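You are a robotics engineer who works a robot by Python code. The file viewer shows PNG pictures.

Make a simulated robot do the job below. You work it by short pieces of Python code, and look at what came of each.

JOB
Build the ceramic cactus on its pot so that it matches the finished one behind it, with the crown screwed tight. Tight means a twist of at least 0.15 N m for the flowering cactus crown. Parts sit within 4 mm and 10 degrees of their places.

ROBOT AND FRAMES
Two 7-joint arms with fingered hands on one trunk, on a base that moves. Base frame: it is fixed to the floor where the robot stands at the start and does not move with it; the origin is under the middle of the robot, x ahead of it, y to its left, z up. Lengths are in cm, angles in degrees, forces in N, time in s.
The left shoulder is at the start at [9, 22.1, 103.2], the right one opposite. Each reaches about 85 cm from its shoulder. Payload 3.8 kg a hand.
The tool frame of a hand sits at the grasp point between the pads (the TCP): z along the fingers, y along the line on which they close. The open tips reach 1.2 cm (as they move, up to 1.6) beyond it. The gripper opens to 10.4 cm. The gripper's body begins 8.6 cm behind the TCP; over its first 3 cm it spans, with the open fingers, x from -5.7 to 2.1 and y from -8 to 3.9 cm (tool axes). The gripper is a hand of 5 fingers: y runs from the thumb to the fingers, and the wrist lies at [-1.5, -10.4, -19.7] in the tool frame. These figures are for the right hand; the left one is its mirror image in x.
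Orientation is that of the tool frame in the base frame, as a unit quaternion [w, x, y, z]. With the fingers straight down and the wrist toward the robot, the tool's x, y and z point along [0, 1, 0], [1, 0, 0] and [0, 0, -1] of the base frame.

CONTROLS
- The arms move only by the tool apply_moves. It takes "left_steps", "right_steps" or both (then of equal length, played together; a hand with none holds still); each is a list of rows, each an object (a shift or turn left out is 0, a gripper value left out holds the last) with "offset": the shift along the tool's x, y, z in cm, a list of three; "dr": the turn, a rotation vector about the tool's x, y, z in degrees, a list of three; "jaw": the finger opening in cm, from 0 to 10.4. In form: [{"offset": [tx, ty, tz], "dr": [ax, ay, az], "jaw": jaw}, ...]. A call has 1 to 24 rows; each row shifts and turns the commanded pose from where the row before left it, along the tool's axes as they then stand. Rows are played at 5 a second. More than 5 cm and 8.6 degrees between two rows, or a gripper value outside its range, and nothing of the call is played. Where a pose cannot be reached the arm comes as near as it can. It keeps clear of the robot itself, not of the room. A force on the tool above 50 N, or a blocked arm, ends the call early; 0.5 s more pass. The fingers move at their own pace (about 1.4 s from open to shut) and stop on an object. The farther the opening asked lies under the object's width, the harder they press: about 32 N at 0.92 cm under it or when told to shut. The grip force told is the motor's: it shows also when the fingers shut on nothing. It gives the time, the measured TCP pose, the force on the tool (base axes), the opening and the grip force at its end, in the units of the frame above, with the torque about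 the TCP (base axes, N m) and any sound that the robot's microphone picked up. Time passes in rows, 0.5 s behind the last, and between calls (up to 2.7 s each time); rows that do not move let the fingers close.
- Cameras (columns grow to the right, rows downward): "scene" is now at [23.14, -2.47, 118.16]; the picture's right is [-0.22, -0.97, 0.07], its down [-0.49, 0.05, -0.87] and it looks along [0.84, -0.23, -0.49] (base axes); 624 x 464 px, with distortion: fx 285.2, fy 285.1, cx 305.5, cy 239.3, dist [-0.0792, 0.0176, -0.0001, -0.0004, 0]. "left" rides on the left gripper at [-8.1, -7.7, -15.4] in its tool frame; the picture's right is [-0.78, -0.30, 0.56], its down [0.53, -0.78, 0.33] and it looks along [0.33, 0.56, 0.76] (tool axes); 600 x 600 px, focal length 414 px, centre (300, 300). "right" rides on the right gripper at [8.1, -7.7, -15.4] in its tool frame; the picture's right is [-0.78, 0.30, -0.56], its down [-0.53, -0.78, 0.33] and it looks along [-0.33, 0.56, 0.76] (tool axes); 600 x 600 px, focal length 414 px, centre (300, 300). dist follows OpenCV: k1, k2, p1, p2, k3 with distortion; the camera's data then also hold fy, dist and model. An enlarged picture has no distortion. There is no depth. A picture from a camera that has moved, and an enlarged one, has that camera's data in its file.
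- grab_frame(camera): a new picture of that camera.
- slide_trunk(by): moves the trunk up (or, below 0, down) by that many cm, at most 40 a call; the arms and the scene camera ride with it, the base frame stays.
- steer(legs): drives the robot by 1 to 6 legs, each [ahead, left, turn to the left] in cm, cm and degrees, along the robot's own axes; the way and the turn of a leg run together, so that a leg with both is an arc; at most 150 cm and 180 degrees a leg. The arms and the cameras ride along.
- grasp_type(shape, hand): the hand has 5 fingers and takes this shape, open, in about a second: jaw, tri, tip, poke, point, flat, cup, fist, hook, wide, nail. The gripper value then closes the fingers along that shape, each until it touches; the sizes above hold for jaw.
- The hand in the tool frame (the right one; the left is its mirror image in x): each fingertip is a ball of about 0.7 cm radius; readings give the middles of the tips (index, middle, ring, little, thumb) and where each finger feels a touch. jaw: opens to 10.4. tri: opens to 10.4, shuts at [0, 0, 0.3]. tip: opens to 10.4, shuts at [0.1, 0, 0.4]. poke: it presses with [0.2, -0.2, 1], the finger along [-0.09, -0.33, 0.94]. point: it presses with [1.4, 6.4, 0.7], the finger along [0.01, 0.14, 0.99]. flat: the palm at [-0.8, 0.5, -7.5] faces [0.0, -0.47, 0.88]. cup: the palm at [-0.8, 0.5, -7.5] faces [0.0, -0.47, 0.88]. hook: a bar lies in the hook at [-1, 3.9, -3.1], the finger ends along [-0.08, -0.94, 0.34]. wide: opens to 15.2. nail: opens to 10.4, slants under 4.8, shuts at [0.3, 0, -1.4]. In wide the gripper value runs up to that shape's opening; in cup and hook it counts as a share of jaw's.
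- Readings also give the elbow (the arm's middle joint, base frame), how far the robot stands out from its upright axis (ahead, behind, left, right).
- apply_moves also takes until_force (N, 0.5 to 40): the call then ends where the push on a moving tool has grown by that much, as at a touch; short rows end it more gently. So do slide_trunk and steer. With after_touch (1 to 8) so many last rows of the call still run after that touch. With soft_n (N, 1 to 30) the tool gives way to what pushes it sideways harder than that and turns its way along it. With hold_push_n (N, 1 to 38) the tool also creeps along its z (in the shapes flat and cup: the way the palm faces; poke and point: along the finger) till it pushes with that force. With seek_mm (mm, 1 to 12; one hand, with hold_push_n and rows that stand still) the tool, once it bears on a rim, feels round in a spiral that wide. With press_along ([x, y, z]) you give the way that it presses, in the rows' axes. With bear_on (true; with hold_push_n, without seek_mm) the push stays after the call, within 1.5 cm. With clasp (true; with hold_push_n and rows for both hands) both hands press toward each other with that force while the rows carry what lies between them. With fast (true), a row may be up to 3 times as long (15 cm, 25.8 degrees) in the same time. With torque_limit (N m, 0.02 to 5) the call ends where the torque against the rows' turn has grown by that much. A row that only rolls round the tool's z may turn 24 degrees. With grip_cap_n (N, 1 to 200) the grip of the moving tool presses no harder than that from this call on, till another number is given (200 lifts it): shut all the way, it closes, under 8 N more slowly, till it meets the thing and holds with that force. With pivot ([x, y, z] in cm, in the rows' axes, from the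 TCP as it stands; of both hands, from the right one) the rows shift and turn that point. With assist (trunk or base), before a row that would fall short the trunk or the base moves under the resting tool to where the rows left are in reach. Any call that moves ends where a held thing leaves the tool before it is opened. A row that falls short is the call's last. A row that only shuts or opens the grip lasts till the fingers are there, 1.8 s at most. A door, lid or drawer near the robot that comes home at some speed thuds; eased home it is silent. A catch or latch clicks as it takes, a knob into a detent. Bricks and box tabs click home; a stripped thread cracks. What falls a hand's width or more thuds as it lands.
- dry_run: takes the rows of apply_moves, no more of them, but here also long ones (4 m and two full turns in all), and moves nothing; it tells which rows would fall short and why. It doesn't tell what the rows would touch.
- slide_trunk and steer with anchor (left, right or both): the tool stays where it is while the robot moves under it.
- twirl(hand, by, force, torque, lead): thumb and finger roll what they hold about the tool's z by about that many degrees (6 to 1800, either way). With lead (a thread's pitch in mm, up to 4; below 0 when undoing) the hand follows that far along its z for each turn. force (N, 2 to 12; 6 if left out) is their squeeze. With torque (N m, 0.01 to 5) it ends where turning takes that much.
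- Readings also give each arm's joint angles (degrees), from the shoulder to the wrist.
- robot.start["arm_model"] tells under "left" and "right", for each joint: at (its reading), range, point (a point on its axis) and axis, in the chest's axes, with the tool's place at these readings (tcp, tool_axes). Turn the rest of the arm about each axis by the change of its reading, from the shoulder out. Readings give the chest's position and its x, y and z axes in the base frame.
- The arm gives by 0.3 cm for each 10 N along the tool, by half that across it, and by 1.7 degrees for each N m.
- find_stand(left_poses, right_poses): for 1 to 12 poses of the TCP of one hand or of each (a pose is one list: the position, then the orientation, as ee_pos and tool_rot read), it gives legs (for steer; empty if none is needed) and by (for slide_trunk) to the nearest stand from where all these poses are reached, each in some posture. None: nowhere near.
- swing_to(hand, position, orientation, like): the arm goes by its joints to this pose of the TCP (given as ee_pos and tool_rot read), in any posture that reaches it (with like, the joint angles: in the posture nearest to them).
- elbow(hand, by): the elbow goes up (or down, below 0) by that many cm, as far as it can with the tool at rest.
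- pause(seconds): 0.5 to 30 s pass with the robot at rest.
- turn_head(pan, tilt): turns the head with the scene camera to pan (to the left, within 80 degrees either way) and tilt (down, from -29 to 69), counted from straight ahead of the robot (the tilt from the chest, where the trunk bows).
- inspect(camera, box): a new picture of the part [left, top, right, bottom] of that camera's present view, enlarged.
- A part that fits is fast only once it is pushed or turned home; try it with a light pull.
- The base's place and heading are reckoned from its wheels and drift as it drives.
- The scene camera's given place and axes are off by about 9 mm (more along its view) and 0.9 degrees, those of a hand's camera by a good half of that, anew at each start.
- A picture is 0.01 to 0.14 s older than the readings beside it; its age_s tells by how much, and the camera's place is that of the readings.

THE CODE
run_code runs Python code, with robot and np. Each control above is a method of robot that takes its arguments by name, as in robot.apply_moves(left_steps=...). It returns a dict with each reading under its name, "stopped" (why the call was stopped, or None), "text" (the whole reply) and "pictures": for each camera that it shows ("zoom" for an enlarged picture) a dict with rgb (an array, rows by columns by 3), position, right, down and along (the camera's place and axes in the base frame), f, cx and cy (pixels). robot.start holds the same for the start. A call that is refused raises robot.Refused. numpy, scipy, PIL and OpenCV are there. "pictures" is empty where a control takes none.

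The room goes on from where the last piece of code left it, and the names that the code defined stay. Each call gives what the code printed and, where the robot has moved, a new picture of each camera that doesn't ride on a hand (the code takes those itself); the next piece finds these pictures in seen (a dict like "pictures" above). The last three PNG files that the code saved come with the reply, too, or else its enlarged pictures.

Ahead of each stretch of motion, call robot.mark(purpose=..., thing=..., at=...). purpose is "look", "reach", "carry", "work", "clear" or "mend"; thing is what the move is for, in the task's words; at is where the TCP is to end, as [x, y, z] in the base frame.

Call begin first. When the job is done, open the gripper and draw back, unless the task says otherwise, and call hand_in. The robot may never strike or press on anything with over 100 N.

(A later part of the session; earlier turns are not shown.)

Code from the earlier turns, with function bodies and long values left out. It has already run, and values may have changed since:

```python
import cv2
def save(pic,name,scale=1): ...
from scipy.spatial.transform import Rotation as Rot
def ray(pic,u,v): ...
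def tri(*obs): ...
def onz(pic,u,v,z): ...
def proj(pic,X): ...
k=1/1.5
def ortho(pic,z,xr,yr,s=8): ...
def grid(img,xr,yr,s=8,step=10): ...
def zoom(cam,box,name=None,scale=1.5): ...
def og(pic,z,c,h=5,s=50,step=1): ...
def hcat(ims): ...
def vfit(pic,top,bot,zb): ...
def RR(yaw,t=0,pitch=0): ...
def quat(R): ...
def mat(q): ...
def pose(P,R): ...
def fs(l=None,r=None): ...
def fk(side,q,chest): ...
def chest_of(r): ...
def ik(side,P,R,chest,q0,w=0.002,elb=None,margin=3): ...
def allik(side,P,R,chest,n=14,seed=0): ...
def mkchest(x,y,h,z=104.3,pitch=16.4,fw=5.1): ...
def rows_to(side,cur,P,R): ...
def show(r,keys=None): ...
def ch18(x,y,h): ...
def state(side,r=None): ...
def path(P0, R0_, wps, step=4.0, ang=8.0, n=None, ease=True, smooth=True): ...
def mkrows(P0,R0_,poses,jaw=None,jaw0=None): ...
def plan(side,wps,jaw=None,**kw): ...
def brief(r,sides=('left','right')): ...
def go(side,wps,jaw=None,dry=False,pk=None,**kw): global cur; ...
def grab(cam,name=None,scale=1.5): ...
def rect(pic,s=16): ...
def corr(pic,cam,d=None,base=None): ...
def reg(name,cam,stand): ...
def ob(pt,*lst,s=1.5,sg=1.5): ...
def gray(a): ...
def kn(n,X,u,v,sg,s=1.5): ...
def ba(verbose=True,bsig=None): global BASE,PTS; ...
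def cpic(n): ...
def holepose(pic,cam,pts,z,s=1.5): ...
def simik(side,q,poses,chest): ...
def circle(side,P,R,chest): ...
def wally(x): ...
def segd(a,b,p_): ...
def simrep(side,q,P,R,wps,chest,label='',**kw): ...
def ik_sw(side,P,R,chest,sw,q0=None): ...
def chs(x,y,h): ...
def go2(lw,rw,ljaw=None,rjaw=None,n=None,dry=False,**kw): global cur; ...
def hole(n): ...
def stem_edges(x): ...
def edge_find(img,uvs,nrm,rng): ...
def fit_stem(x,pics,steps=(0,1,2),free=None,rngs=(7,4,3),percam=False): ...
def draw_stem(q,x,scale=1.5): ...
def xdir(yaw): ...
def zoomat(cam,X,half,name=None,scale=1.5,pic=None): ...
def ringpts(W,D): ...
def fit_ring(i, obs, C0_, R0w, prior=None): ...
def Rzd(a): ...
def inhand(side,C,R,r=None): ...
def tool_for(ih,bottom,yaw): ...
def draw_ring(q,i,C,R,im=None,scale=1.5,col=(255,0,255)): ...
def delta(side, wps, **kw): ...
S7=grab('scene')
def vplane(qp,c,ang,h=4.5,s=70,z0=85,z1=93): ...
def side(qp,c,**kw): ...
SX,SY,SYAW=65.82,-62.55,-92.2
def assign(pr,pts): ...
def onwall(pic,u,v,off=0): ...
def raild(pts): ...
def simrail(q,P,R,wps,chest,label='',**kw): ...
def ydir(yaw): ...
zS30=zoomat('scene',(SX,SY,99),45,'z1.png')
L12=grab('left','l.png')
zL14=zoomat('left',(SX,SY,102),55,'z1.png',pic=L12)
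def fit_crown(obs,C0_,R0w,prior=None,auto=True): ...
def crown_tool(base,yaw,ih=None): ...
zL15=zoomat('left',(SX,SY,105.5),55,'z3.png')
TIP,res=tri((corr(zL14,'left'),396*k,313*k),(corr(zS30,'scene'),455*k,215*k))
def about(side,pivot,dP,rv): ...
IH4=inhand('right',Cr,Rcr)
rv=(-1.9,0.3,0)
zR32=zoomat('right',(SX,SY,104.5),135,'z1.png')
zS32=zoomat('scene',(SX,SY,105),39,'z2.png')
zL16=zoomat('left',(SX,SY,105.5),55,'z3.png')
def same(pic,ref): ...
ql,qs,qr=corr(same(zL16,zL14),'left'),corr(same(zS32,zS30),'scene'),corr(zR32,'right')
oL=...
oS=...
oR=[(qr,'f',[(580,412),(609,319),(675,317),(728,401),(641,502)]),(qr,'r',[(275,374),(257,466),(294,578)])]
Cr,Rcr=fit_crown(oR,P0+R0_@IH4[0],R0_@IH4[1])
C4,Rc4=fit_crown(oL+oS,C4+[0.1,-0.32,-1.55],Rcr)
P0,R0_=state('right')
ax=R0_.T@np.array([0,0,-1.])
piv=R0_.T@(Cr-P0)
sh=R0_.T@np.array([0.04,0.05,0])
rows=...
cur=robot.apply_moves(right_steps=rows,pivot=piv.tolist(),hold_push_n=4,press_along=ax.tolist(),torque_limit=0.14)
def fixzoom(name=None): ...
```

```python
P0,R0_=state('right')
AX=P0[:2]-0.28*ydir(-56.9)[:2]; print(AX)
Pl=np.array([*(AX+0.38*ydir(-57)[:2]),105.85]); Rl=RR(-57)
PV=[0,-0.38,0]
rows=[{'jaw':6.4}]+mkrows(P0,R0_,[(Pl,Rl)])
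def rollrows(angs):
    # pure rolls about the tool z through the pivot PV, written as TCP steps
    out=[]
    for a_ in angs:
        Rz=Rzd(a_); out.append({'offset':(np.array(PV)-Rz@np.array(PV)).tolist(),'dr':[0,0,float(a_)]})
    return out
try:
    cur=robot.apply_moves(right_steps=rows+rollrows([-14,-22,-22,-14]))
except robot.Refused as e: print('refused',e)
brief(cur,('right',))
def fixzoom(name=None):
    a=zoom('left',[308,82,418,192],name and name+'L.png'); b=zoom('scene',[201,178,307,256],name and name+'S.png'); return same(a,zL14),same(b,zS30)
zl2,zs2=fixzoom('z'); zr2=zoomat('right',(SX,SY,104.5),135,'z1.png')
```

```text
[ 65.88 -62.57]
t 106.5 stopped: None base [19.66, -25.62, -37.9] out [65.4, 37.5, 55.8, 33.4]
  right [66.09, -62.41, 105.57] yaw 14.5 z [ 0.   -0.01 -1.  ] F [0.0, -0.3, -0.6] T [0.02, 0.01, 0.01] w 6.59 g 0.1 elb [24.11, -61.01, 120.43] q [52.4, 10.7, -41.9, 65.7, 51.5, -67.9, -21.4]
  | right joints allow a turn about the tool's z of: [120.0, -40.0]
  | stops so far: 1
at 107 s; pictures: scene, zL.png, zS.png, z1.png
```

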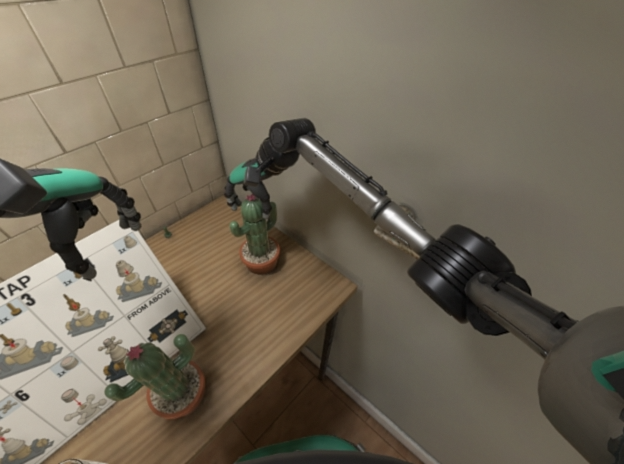

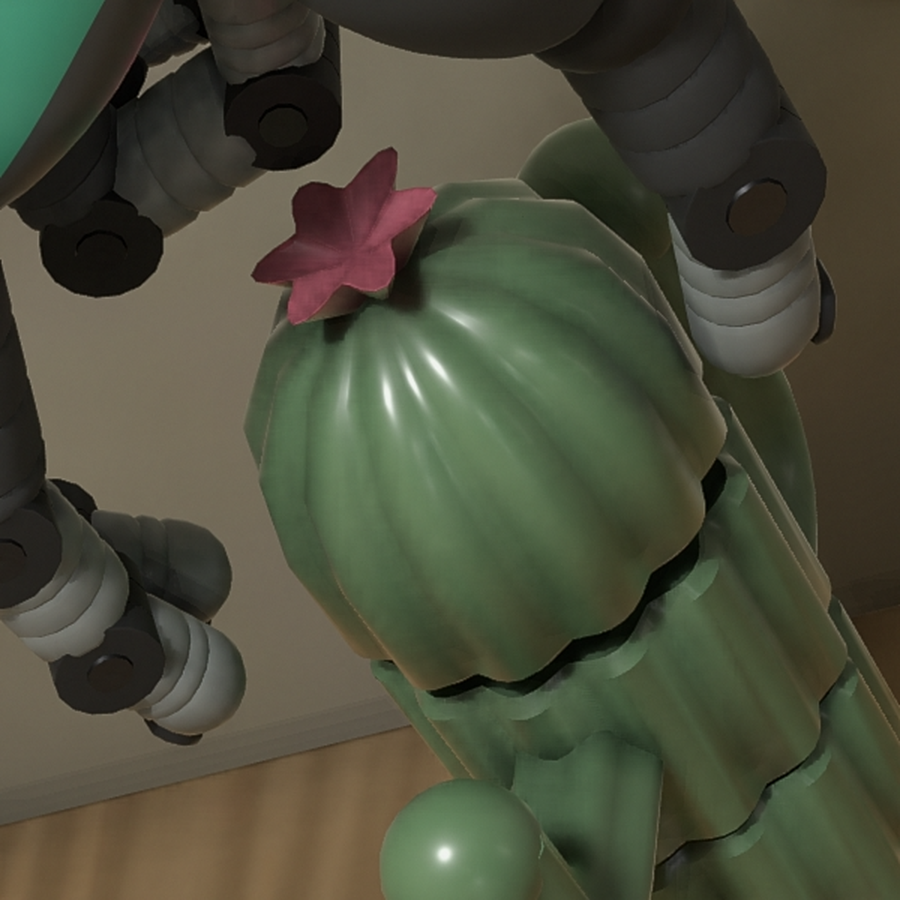

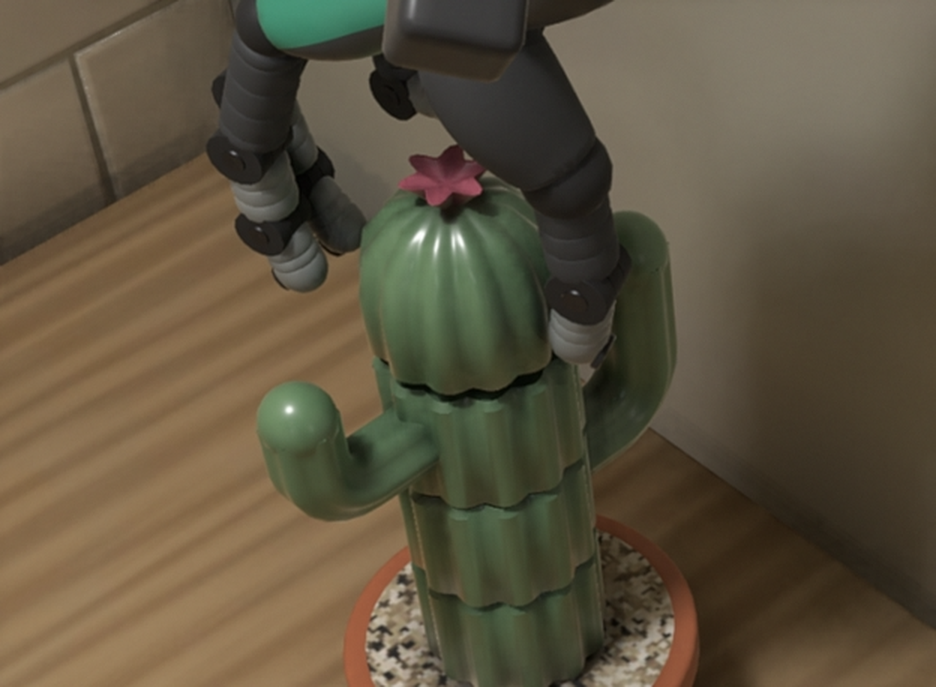

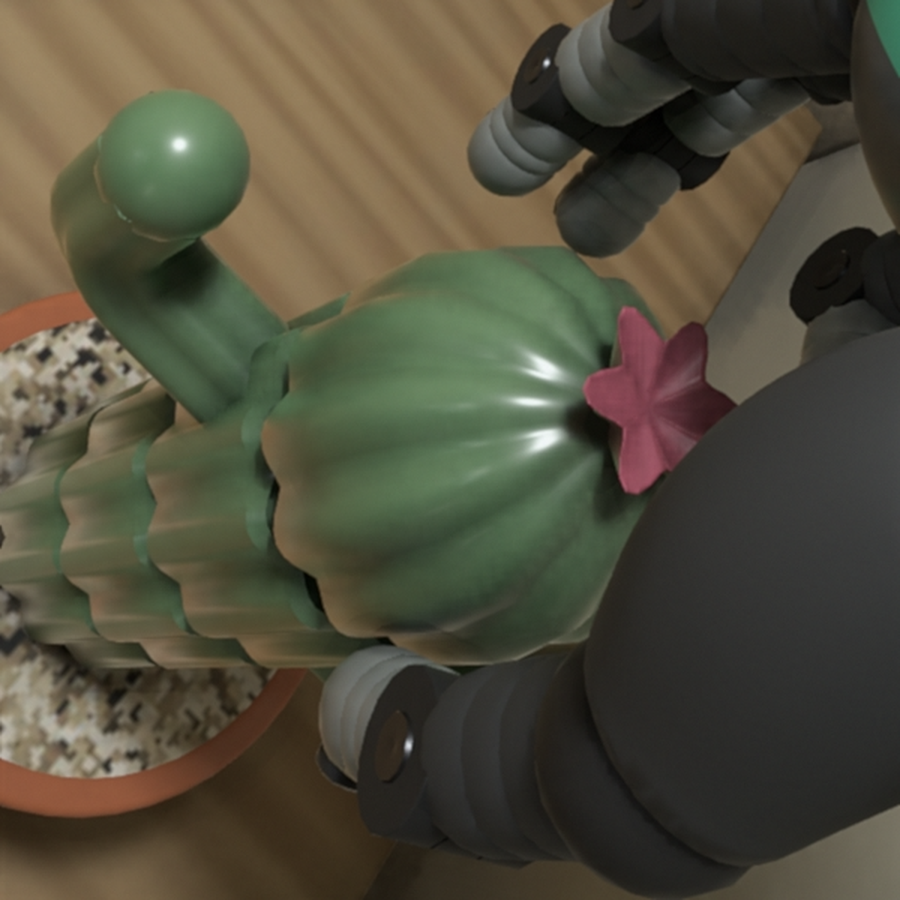

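```python
def crownL(zl,fpts,rpts,yaw,C=None):
    # height and phase only, on the stem's axis, from the left camera
    ql=corr(zl,'left'); C=np.array([65.23,-62.27,104.35]) if C is None else C
    return fit_crown([(ql,'f',fpts),(ql,'r',rpts)],C,Rzd(yaw),prior=[.03,.01,9,.2,.2,20])
crownL(same(zL16,zL14),oL[0][2],oL[1][2],135)
crownL(zl2,[(393,148),(435,189),(383,292),(291,322),(252,274),(302,184)],[(421,690),(516,682),(617,624),(694,535),(724,438)],63)
STROKE=[14,22,22,14]
def cycle(n,push=4,tl=0.14,cap=16,stroke=STROKE):
    global cur
    rows=[]
    for i in range(n): rows+=[{'jaw':0}]+rollrows(stroke)+[{'jaw':6.4}]+rollrows([-a for a in stroke])
    kw=dict(grip_cap_n=cap,torque_limit=tl)
    if push: kw['hold_push_n']=push
    cur=robot.apply_moves(right_steps=rows,**kw); brief(cur,('right',))
cycle(2)
zl3,zs3=fixzoom('z')
```

```text
crown base [ 65.22 -62.27 104.45] flower [ 65.22 -62.28 109.45] yaw 135.3 tilt [-0.02 -0.03] rms 1.49
crown base [ 65.29 -62.27 104.41] flower [ 65.3  -62.26 109.41] yaw 61.7 tilt [0.11 0.06] rms 1.54
t 116.0 stopped: None base [19.66, -25.62, -37.9] out [65.5, 37.5, 55.8, 32.9]
  right [66.17, -62.39, 105.6] yaw 14.9 z [-0.   -0.01 -1.  ] F [-0.7, 0.3, 0.1] T [0.02, 0.0, 0.03] w 6.33 g 0.1 elb [24.26, -61.0, 120.27] q [51.9, 9.8, -40.3, 65.5, 50.1, -68.9, -22.2]
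  | right joints allow a turn about the tool's z of: [120.0, -40.0]
  | stops so far: 1
at 116 s; pictures: scene, zL.png, zS.png
```

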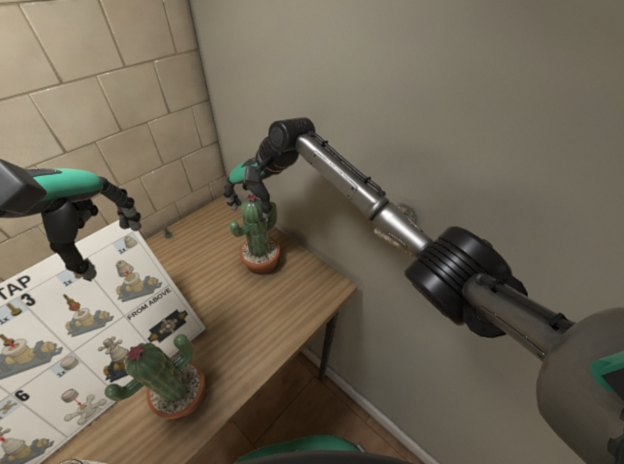

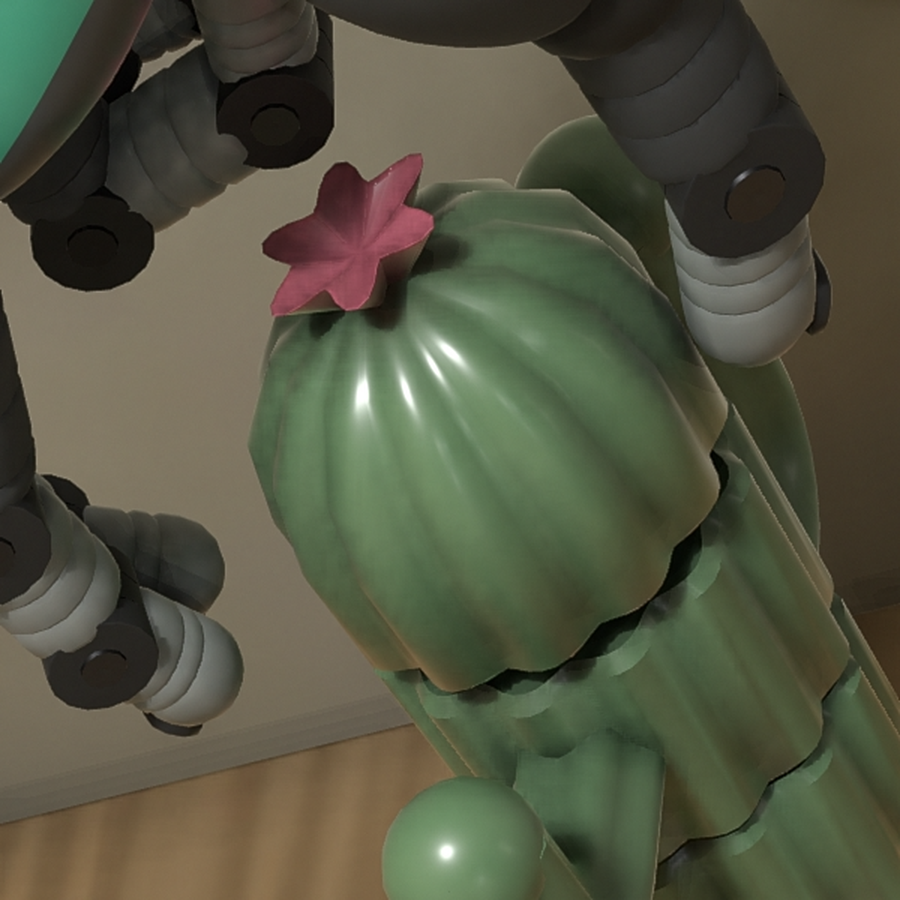

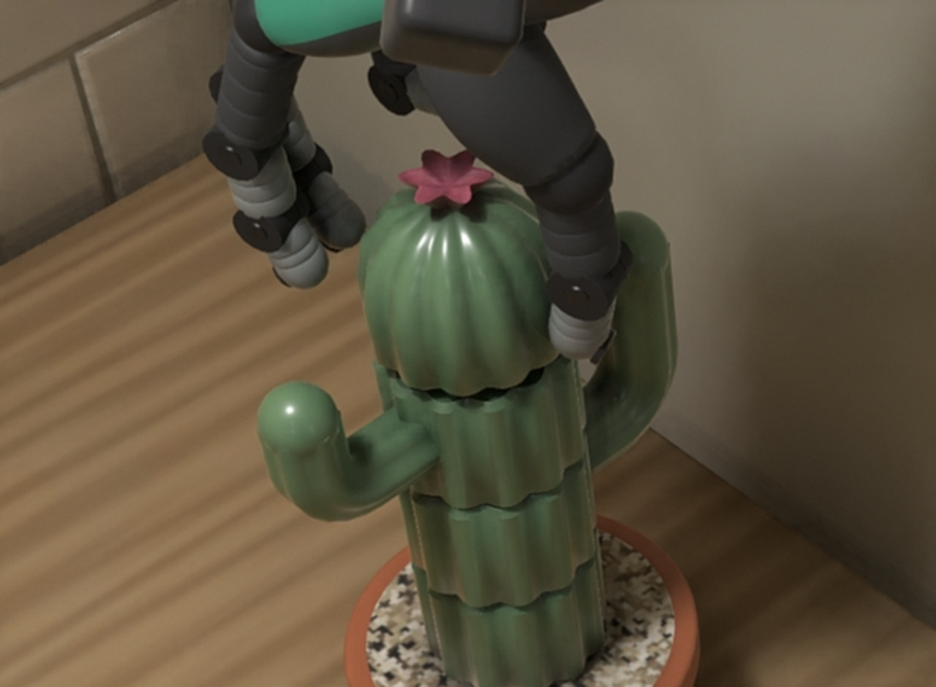

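```python
def flower_z(zl,ref=zl2):
    a=zl['rgb'].astype(np.float32); pink=((a[...,0]-a[...,1])>0.28*a[...,0])&(a[...,2]>a[...,1]*0.95)&(a[...,0]>35)
    n,lab,st,cen=cv2.connectedComponentsWithStats(pink.astype(np.uint8)); j=1+st[1:,4].argmax(); c=cen[j]+0.5-[zl['cx'],zl['cy']]
    # shift of the picture from the lower stack
    u0,v0=int(260+zl['cx']-ref['cx']),int(490+zl['cy']-ref['cy']); T=gray(ref['rgb'])[490:585,260:430]; G_=gray(zl['rgb'])
    m=cv2.matchTemplate(G_[v0-10:v0+95+10,u0-12:u0+170+12],T,cv2.TM_CCOEFF_NORMED); _,mx,_,(x,y)=cv2.minMaxLoc(m)
    da=(m[y,x-1]-m[y,x+1])/(2*(m[y,x-1]-2*m[y,x]+m[y,x+1])); db=(m[y-1,x]-m[y+1,x])/(2*(m[y-1,x]-2*m[y,x]+m[y+1,x]))
    sh=np.array([u0-12+x+da-260-(zl['cx']-ref['cx']),v0-10+y+db-490-(zl['cy']-ref['cy'])])
    ql=corr(ref,'left'); p_=proj(ql,[[65.25,-62.27,109.4],[65.25,-62.27,108.4]]); d=p_[1]-p_[0]
    e=c-sh+[ref['cx'],ref['cy']]-p_[0]
    return round(float(-e@d/(d@d)),3),sh.round(2),round(mx,2),int(st[j,4])
for z_ in (zL16,zl2,zl3): print(flower_z(z_))
crownL(zl3,[(419,155),(432,222),(355,309),(274,314),(263,245),(340,163)],[(378,669),(454,691),(556,666),(652,592),(717,482)],63-144)
```

```text
(-0.009, array([ 2.57, -1.85], dtype=float32), 1.0, 6639)
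(-0.044, array([-0.,  0.], dtype=float32), 1.0, 6607)
(-0.08, array([ 1.2 , -1.53], dtype=float32), 0.99, 6646)
crown base [ 65.24 -62.27 104.4 ] flower [ 65.26 -62.26 109.4 ] yaw -77.4 tilt [0.22 0.1 ] rms 1.69
at 116 s; pictures: none, as the robot has not moved
```

```python
ST100=[14,24,24,24,14]
print(robot.dry_run(right_steps=rollrows(ST100))['text'])
P0,R0_=state('right'); simrail(cur['right_joint angles'],P0,R0_,[(P0,RR(-85))],chest_of(cur),'stroke')
cycle(2,push=3,stroke=ST100)
zl4,zs4=fixzoom('z'); print(flower_z(zl4))
```

```text
every row is in reach
right fingertips at the last pose, as now bent (base frame): [[67.0, -66.6, 105.2], [65.2, -66.7, 105.2], [63.3, -62.3, 111.1], [62.1, -62.2, 111.8], [65.5, -58.8, 105.3]]
stroke err 0.00 q [ 54. -12. -41.  52. -10. -97.  81.] elb [ 31. -52. 122.]
    elbow-rail [10.4 10.1 10.1 10.2 10.5 11.  11.7 12.4 13.3 14.3 15.4 16.6 18.  18.7]
    forearm-rail [10.8 10.7 10.7 11.  11.4 12.  12.7 13.5 14.4 15.3 16.4 17.5 18.7 19.3]
t 126.2 stopped: None base [19.66, -25.62, -37.9] out [65.4, 37.5, 55.8, 31.8]
  right [66.09, -62.38, 105.59] yaw 15.0 z [ 0.   -0.01 -1.  ] F [0.4, -0.2, 0.4] T [-0.04, 0.01, 0.03] w 6.38 g 0.1 elb [24.86, -59.75, 119.4] q [49.8, 7.6, -35.8, 65.7, 46.6, -70.5, -24.2]
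  | right joints allow a turn about the tool's z of: [120.0, -40.0]
  | stops so far: 1
(-0.102, array([-1.88,  3.59], dtype=float32), 0.99, 6630)
at 126 s; pictures: scene, zL.png, zS.png
```

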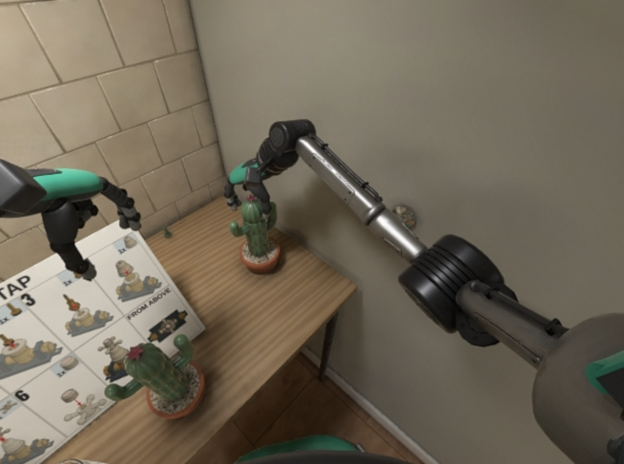

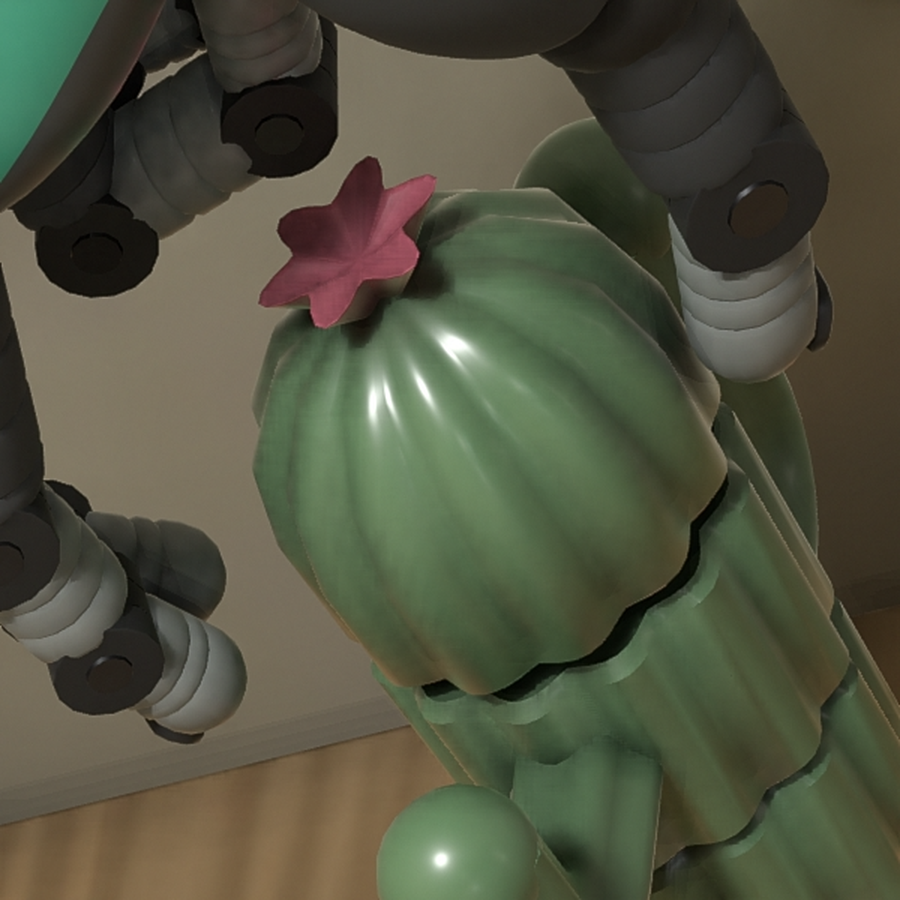

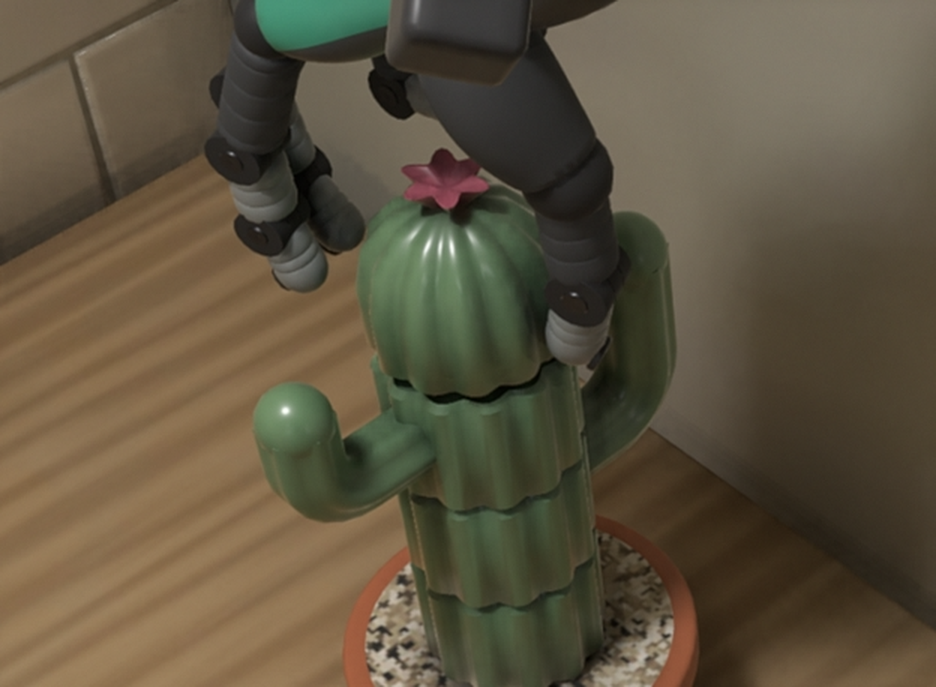

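```python
def flower_z(zl,ref=zl2):
    a=zl['rgb'].astype(np.float32); pink=((a[...,0]-a[...,1])>0.28*a[...,0])&(a[...,2]>a[...,1]*0.95)&(a[...,0]>35)
    n,lab,st,cen=cv2.connectedComponentsWithStats(pink.astype(np.uint8)); j=1+st[1:,4].argmax(); c=cen[j]+0.5-[zl['cx'],zl['cy']]
    U,V,w,h_=500,515,80,70
    u0,v0=int(U+zl['cx']-ref['cx']),int(V+zl['cy']-ref['cy']); T=gray(ref['rgb'])[V:V+h_,U:U+w]; G_=gray(zl['rgb'])
    m=cv2.matchTemplate(G_[v0-10:v0+h_+10,u0-12:u0+w+12],T,cv2.TM_CCOEFF_NORMED); _,mx,_,(x,y)=cv2.minMaxLoc(m)
    da=(m[y,x-1]-m[y,x+1])/(2*(m[y,x-1]-2*m[y,x]+m[y,x+1])); db=(m[y-1,x]-m[y+1,x])/(2*(m[y-1,x]-2*m[y,x]+m[y+1,x]))
    sh=np.array([u0-12+x+da-U-(zl['cx']-ref['cx']),v0-10+y+db-V-(zl['cy']-ref['cy'])])
    ql=corr(ref,'left'); p_=proj(ql,[[65.25,-62.27,109.4],[65.25,-62.27,108.4]]); d=p_[1]-p_[0]
    e=c-sh+[ref['cx'],ref['cy']]-p_[0]
    return round(float(-e@d/(d@d)),3),sh.round(2),round(mx,2),int(st[j,4])
for z_ in (zL16,zl2,zl3,zl4): print(flower_z(z_))
ST86=[17,24,24,21]
for i in range(2):
    cycle(2,push=3,stroke=ST86)
    zl5,zs5=fixzoom('z'); print(flower_z(zl5))
    if cur['stopped']: break
```

```text
(-0.008, array([ 2.37, -1.67], dtype=float32), 0.99, 6639)
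(-0.044, array([0.01, 0.01], dtype=float32), 1.0, 6607)
(-0.072, array([ 1.07, -1.  ], dtype=float32), 0.98, 6646)
(-0.053, array([1.39, 4.24], dtype=float32), 0.89, 6630)
t 135.6 stopped: None base [19.66, -25.62, -37.9] out [65.5, 37.5, 55.8, 31.3]
  right [66.13, -62.39, 105.7] yaw 14.8 z [-0.   -0.01 -1.  ] F [0.4, -0.4, 0.5] T [0.0, -0.02, -0.02] w 6.41 g 0.0 elb [24.73, -59.68, 119.18] q [49.2, 6.3, -33.7, 65.6, 44.5, -71.7, -24.9]
  | right joints allow a turn about the tool's z of: [120.0, -40.0]
  | stops so far: 1
(-0.096, array([2.23, 3.91], dtype=float32), 0.89, 6652)
t 144.7 stopped: None base [19.66, -25.62, -37.9] out [65.5, 37.5, 55.8, 31.3]
  right [66.11, -62.29, 105.52] yaw 14.7 z [-0.   -0.01 -1.  ] F [-0.9, -0.2, 0.3] T [0.0, -0.03, -0.01] w 6.39 g 0.0 elb [24.79, -58.61, 119.0] q [48.4, 5.2, -31.6, 65.5, 43.0, -72.5, -25.9]
  | right joints allow a turn about the tool's z of: [120.0, -40.0]
  | stops so far: 1
(-0.14, array([2.33, 3.89], dtype=float32), 0.89, 6660)
at 145 s; pictures: scene, zL.png, zS.png
```

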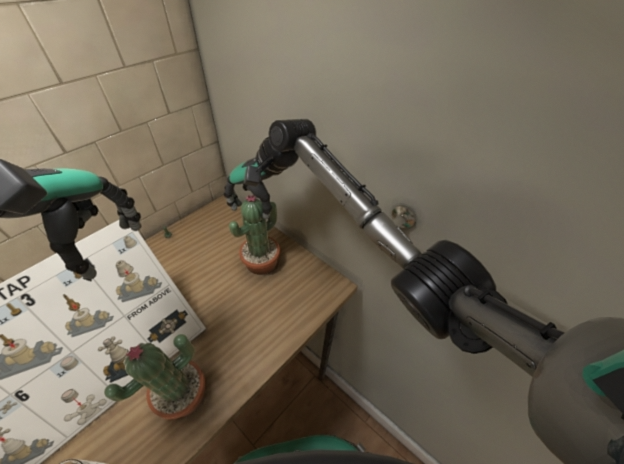

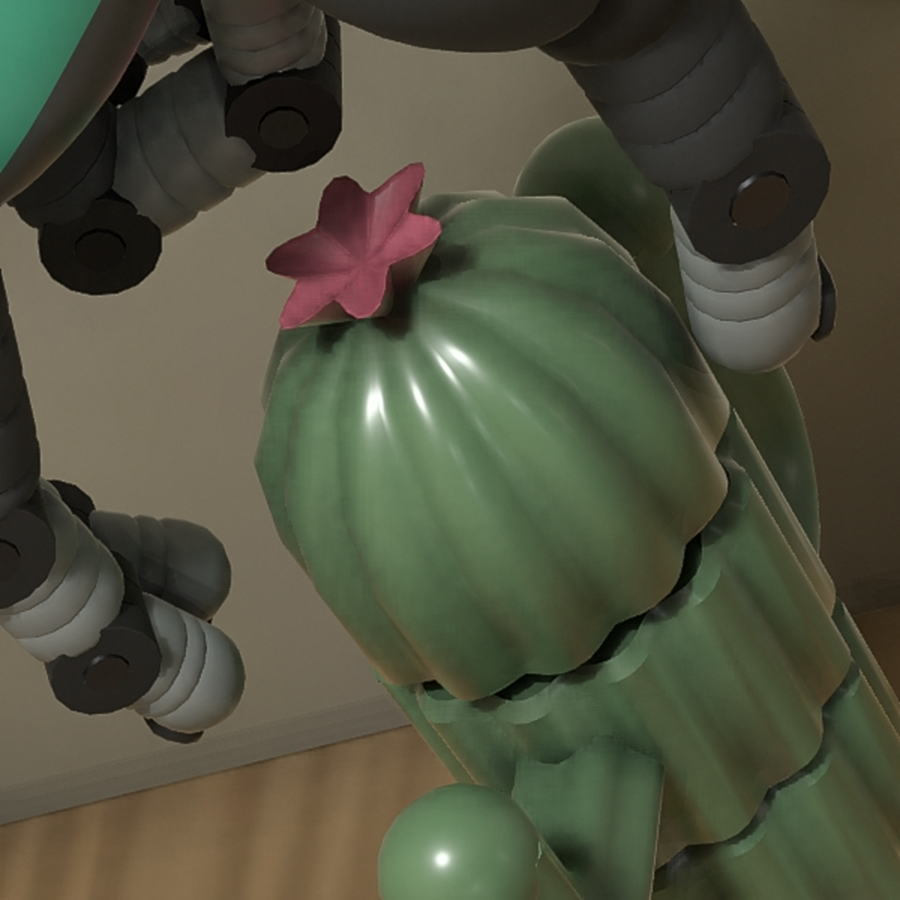

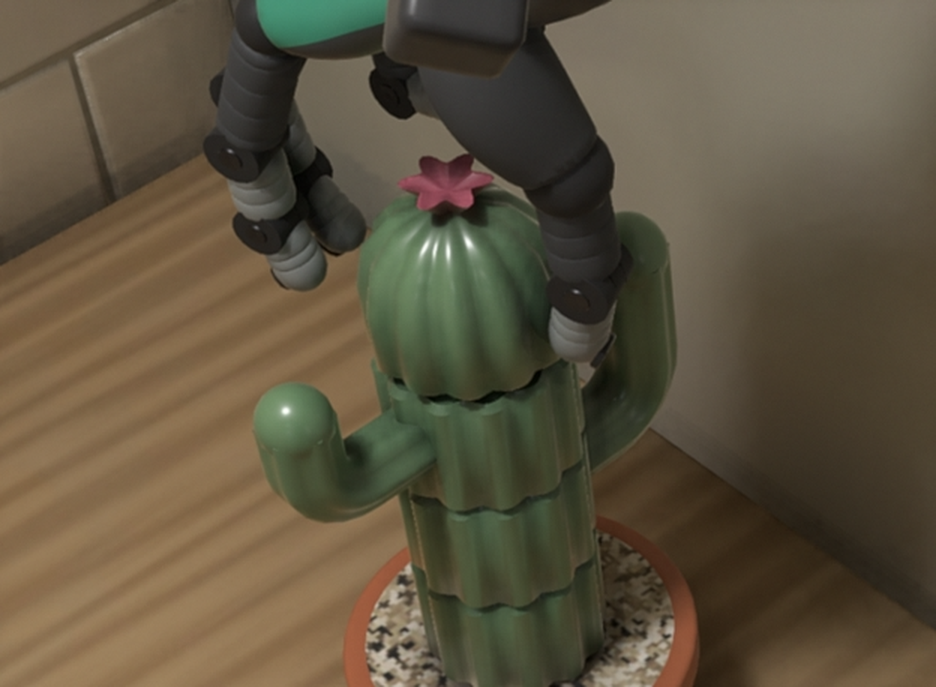

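```python
for i in range(2):
    cycle(2,push=3,stroke=ST86)
    zl5,zs5=fixzoom('z'); print(flower_z(zl5))
    if cur['stopped']: break
zr5=zoomat('right',(SX,SY,104.0),110,'z1.png')
```

```text
t 153.9 stopped: None base [19.66, -25.62, -37.9] out [65.4, 37.5, 55.8, 31.3]
  right [66.1, -62.25, 105.57] yaw 14.7 z [-0.   -0.01 -1.  ] F [-0.6, -0.3, 0.8] T [-0.01, 0.03, -0.01] w 6.41 g 0.1 elb [25.09, -58.3, 118.61] q [47.7, 4.2, -29.9, 65.9, 41.0, -73.3, -26.5]
  | right joints allow a turn about the tool's z of: [120.0, -40.0]
  | stops so far: 1
(-0.192, array([2.89, 3.58], dtype=float32), 0.89, 6642)
t 163.2 stopped: None base [19.66, -25.62, -37.9] out [65.4, 37.5, 55.8, 31.3]
  right [66.11, -62.4, 105.67] yaw 14.9 z [ 0. -0. -1.] F [0.4, 0.8, -0.5] T [-0.03, 0.0, -0.01] w 6.4 g 0.1 elb [25.33, -57.93, 118.3] q [47.0, 3.2, -27.9, 65.9, 39.7, -74.0, -27.7]
  | right joints allow a turn about the tool's z of: [120.0, -40.0]
  | stops so far: 1
(-0.235, array([2.95, 4.01], dtype=float32), 0.89, 6648)
at 163 s; pictures: scene, zL.png, zS.png, z1.png
```

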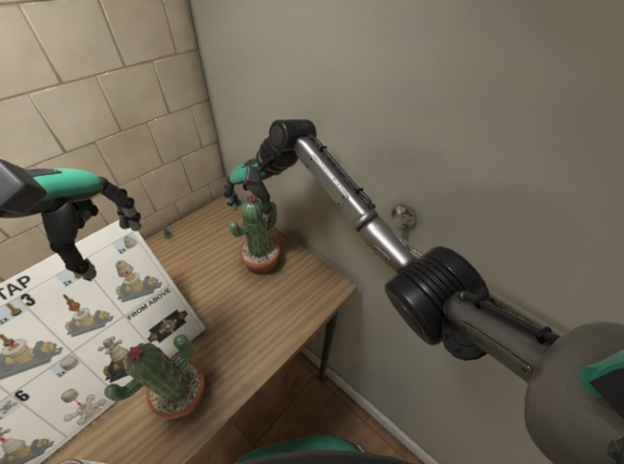

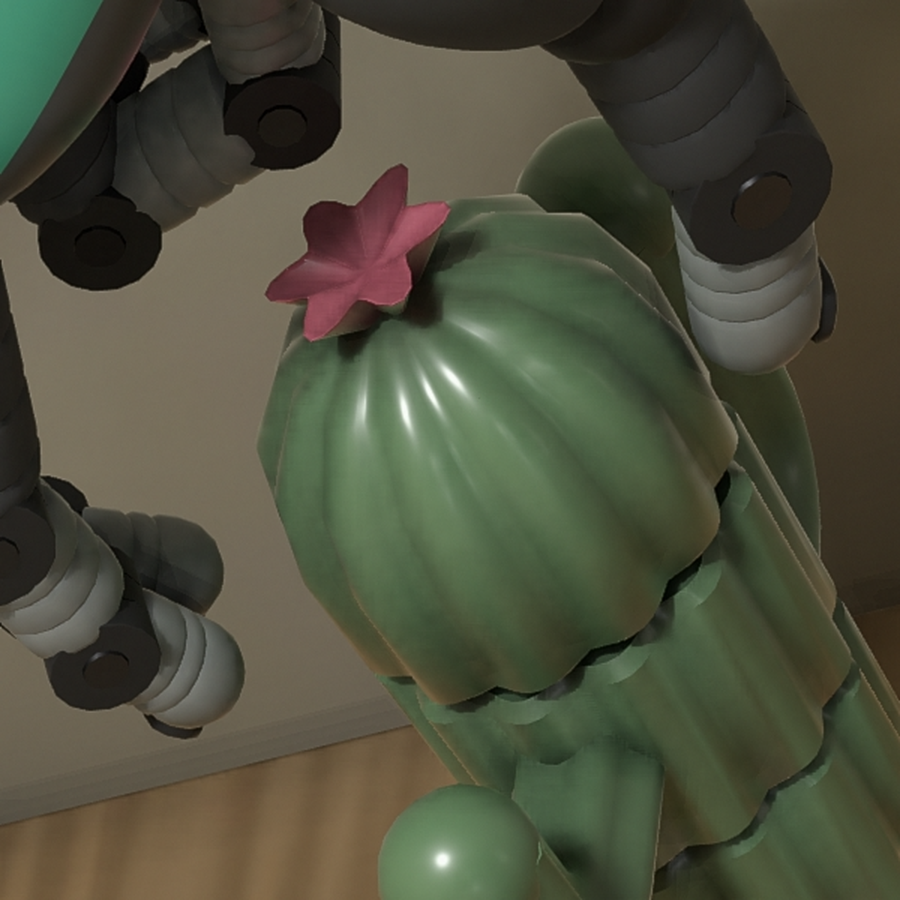

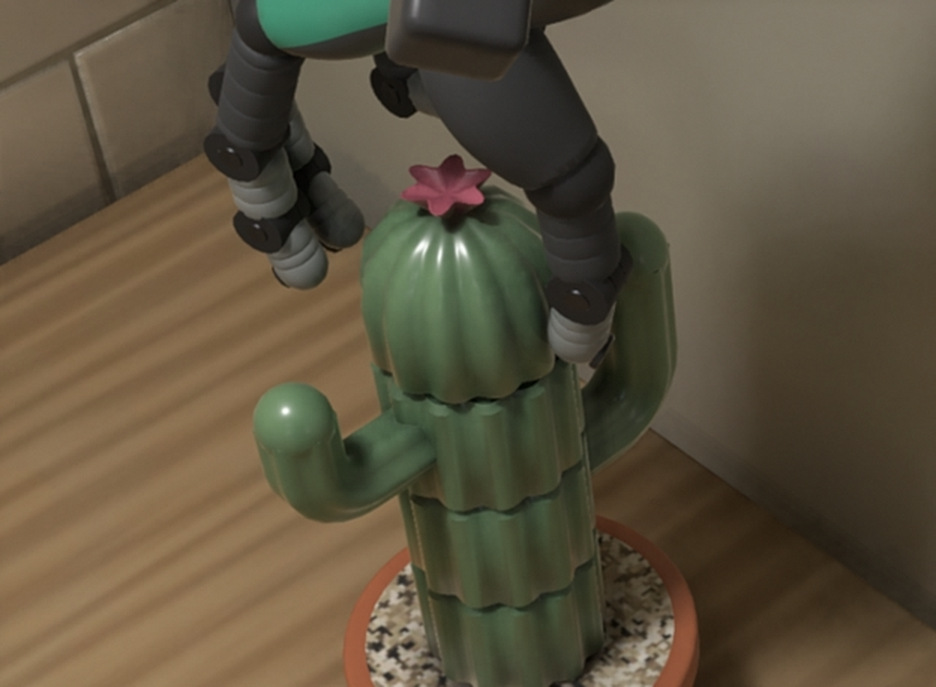

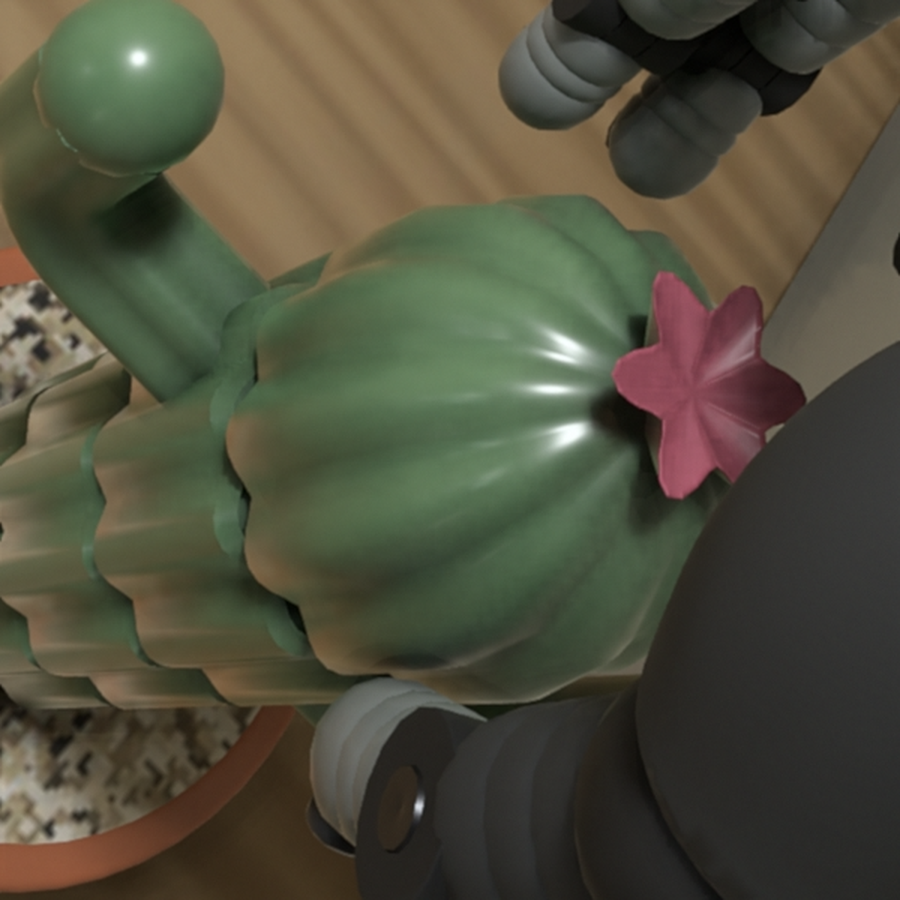

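```python
cycle(2,push=3,stroke=ST86)
zl5,zs5=fixzoom('z'); print(flower_z(zl5))
def slowstroke(tl=0.12,cap=16,push=4,angs=[8]+[11]*7):
    global cur
    cur=robot.apply_moves(right_steps=[{'jaw':0}]+rollrows(angs)+[{'offset':[0,0,0]}]*2,grip_cap_n=cap,torque_limit=tl,hold_push_n=push); brief(cur,('right',))
def yawR(): R=state('right')[1]; return np.degrees(np.arctan2(R[1,1],R[0,1]))
def back(to=15):
    global cur
    d=to-yawR(); n=int(np.ceil(abs(d)/23))
    cur=robot.apply_moves(right_steps=[{'jaw':6.4}]+rollrows([-d/n]*n)); brief(cur,('right',))
if not cur['stopped']:
    slowstroke()
```

```text
t 172.3 stopped: None base [19.66, -25.62, -37.9] out [65.4, 37.5, 55.8, 31.3]
  right [66.03, -62.2, 105.45] yaw 15.0 z [ 0.   -0.01 -1.  ] F [0.1, 0.0, -0.4] T [0.02, -0.02, -0.03] w 6.38 g 0.1 elb [25.42, -57.44, 117.75] q [46.4, 2.2, -26.3, 66.0, 38.4, -74.5, -28.6]
  | right joints allow a turn about the tool's z of: [120.0, -40.0]
  | stops so far: 1
(-0.277, array([3.03, 4.29], dtype=float32), 0.89, 6640)
t 176.1 stopped: None base [19.66, -25.62, -37.9] out [64.6, 37.5, 55.8, 31.3]
  right [65.91, -62.84, 105.52] yaw -70.1 z [ 0.   -0.01 -1.  ] F [3.4, -2.6, 3.9] T [-0.1, 0.01, 0.02] w 4.25 g 16.0 elb [28.96, -50.43, 118.02] q [44.0, -13.3, -28.9, 63.7, -22.0, -90.3, 60.2]
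  | left_mean force: [-0.43, 0.07, -0.09]
  | right_mean force: [2.36, -3.0, 3.87]
  | right_touch: [[0.62, 2.17, 0.43], [-0.82, 2.26, 0.56], -, -, [0.14, -2.93, 0.31]]
  | right joints allow a turn about the tool's z of: [30.0, -120.0]
  | stops so far: 1
at 176 s; pictures: scene, zL.png, zS.png
```

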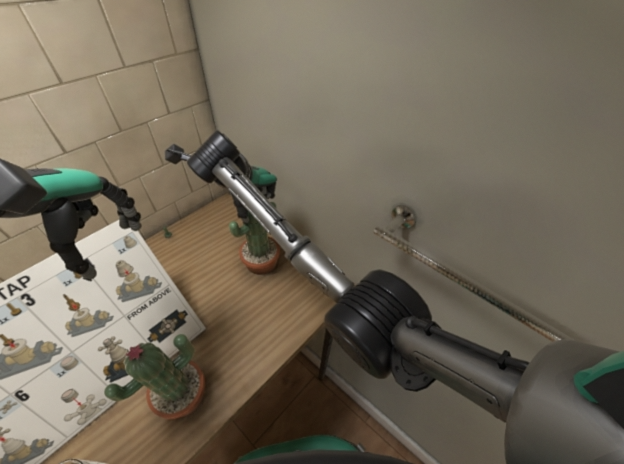

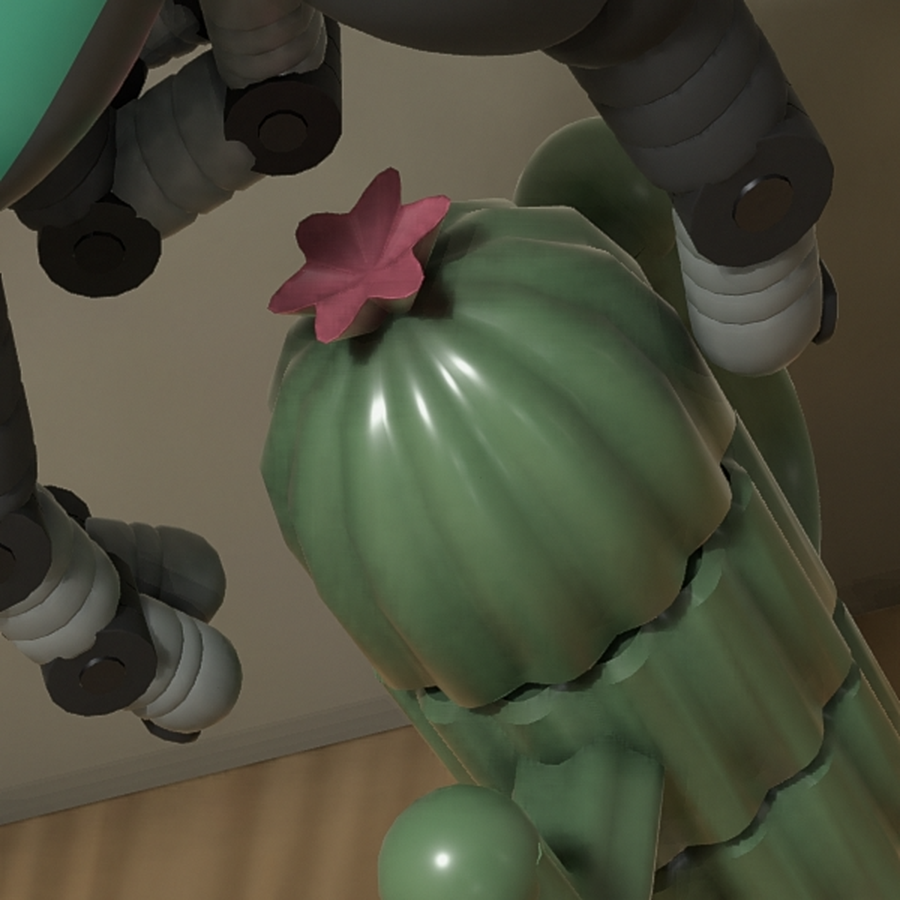

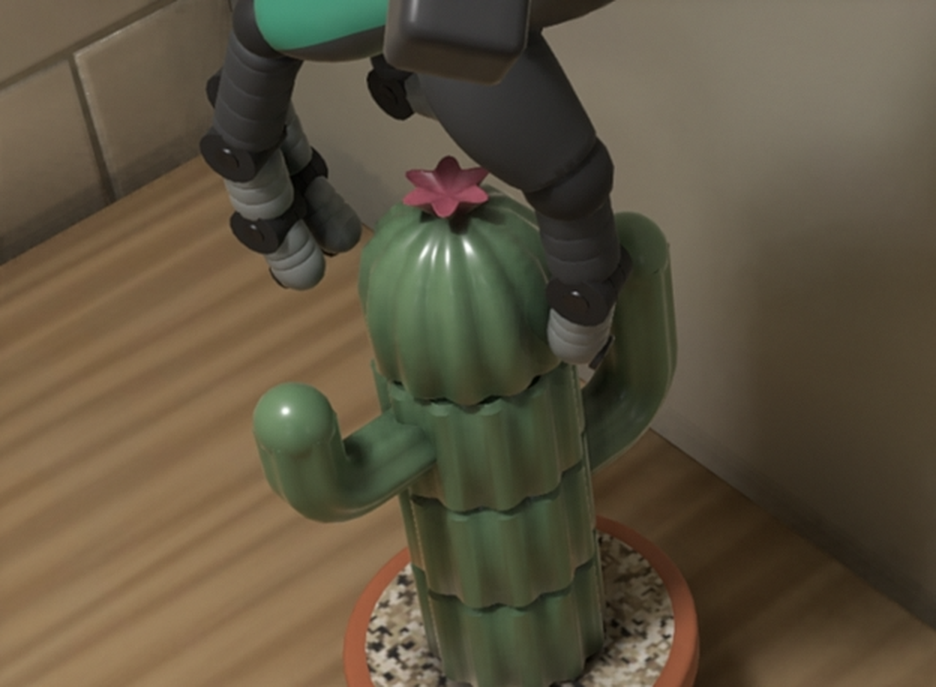

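```python
def back(to=15,shift=(0,0,0)):
    global cur
    d=to-yawR(); n=int(np.ceil(abs(d)/23)); rows=rollrows([-d/n]*n)
    rows[0]['offset']=(np.array(rows[0]['offset'])+state('right')[1].T@np.array(shift,float)).tolist()
    cur=robot.apply_moves(right_steps=[{'jaw':6.4}]+rows); brief(cur,('right',))
for i in range(4):
    back(shift=(0.06,-0.08,0) if i==0 else (0,0,0))
    zl5,zs5=fixzoom('z'); print(flower_z(zl5))
    slowstroke()
    if cur['stopped'] or cur['right_torque'][2]>0.1: break
zl6,zs6=fixzoom('y')
```

```text
t 179.0 stopped: None base [19.66, -25.62, -37.9] out [65.5, 37.5, 55.8, 32.4]
  right [66.04, -62.43, 105.24] yaw 14.6 z [-0.   -0.01 -1.  ] F [-0.3, 1.0, -0.1] T [0.01, 0.01, -0.02] w 6.55 g 0.0 elb [24.38, -60.62, 119.56] q [50.9, 8.9, -38.4, 65.1, 48.8, -69.3, -23.1]
  | right joints allow a turn about the tool's z of: [120.0, -40.0]
  | stops so far: 1
(-0.313, array([1.01, 4.98], dtype=float32), 0.89, 6602)
t 182.7 stopped: None base [19.66, -25.62, -37.9] out [64.5, 37.5, 55.8, 31.3]
  right [65.91, -62.94, 105.12] yaw -69.7 z [ 0.01 -0.01 -1.  ] F [3.7, -3.5, 4.5] T [-0.04, -0.02, 0.0] w 4.23 g 16.0 elb [28.18, -53.57, 118.79] q [48.3, -6.5, -40.2, 63.6, -9.3, -91.4, 67.0]
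  | left_mean force: [-0.06, -0.12, -0.01]
  | right_mean force: [2.26, -4.66, 4.28]
  | right_touch: [[0.8, 2.01, 0.39], [-0.64, 2.16, 0.37], -, -, [-0.14, -3.17, 0.2]]
  | right joints allow a turn about the tool's z of: [30.0, -120.0]
  | stops so far: 1
t 186.0 stopped: None base [19.66, -25.62, -37.9] out [65.4, 37.5, 55.8, 33.0]
  right [66.09, -62.27, 105.0] yaw 14.8 z [-0. -0. -1.] F [-0.2, 1.4, 0.5] T [-0.01, -0.01, 0.01] w 6.5 g 0.0 elb [24.29, -61.15, 120.23] q [51.6, 10.0, -40.9, 65.1, 50.9, -67.9, -22.4]
  | right joints allow a turn about the tool's z of: [120.0, -40.0]
  | stops so far: 1
(-0.341, array([1.21, 4.19], dtype=float32), 0.9, 6531)
t 190.3 stopped: stopped in row 10 (right hand): the torque grew by the amount asked; the commanded pose is now the measured one base [19.65, -25.62, -37.9] out [64.6, 37.5, 55.8, 31.3]
  right [65.96, -63.1, 104.87] yaw -69.5 z [ 0.01 -0.   -1.  ] F [0.4, -1.8, 2.1] T [0.0, 0.02, 0.11] w 4.15 g 15.5 elb [28.24, -54.14, 119.28] q [49.2, -5.3, -42.3, 63.4, -6.8, -91.2, 68.0]
  | right_touch: [[0.87, 1.88, 0.34], [-0.83, 2.14, 0.38], -, -, [-0.28, -3.23, 0.25]]
  | right joints allow a turn about the tool's z of: [30.0, -120.0]
  | stops so far: 1
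  | stopped in row 10 (right hand): the torque grew by the amount asked; the commanded pose is now the measured one
at 190 s; pictures: scene, zS.png, yL.png, yS.png
```

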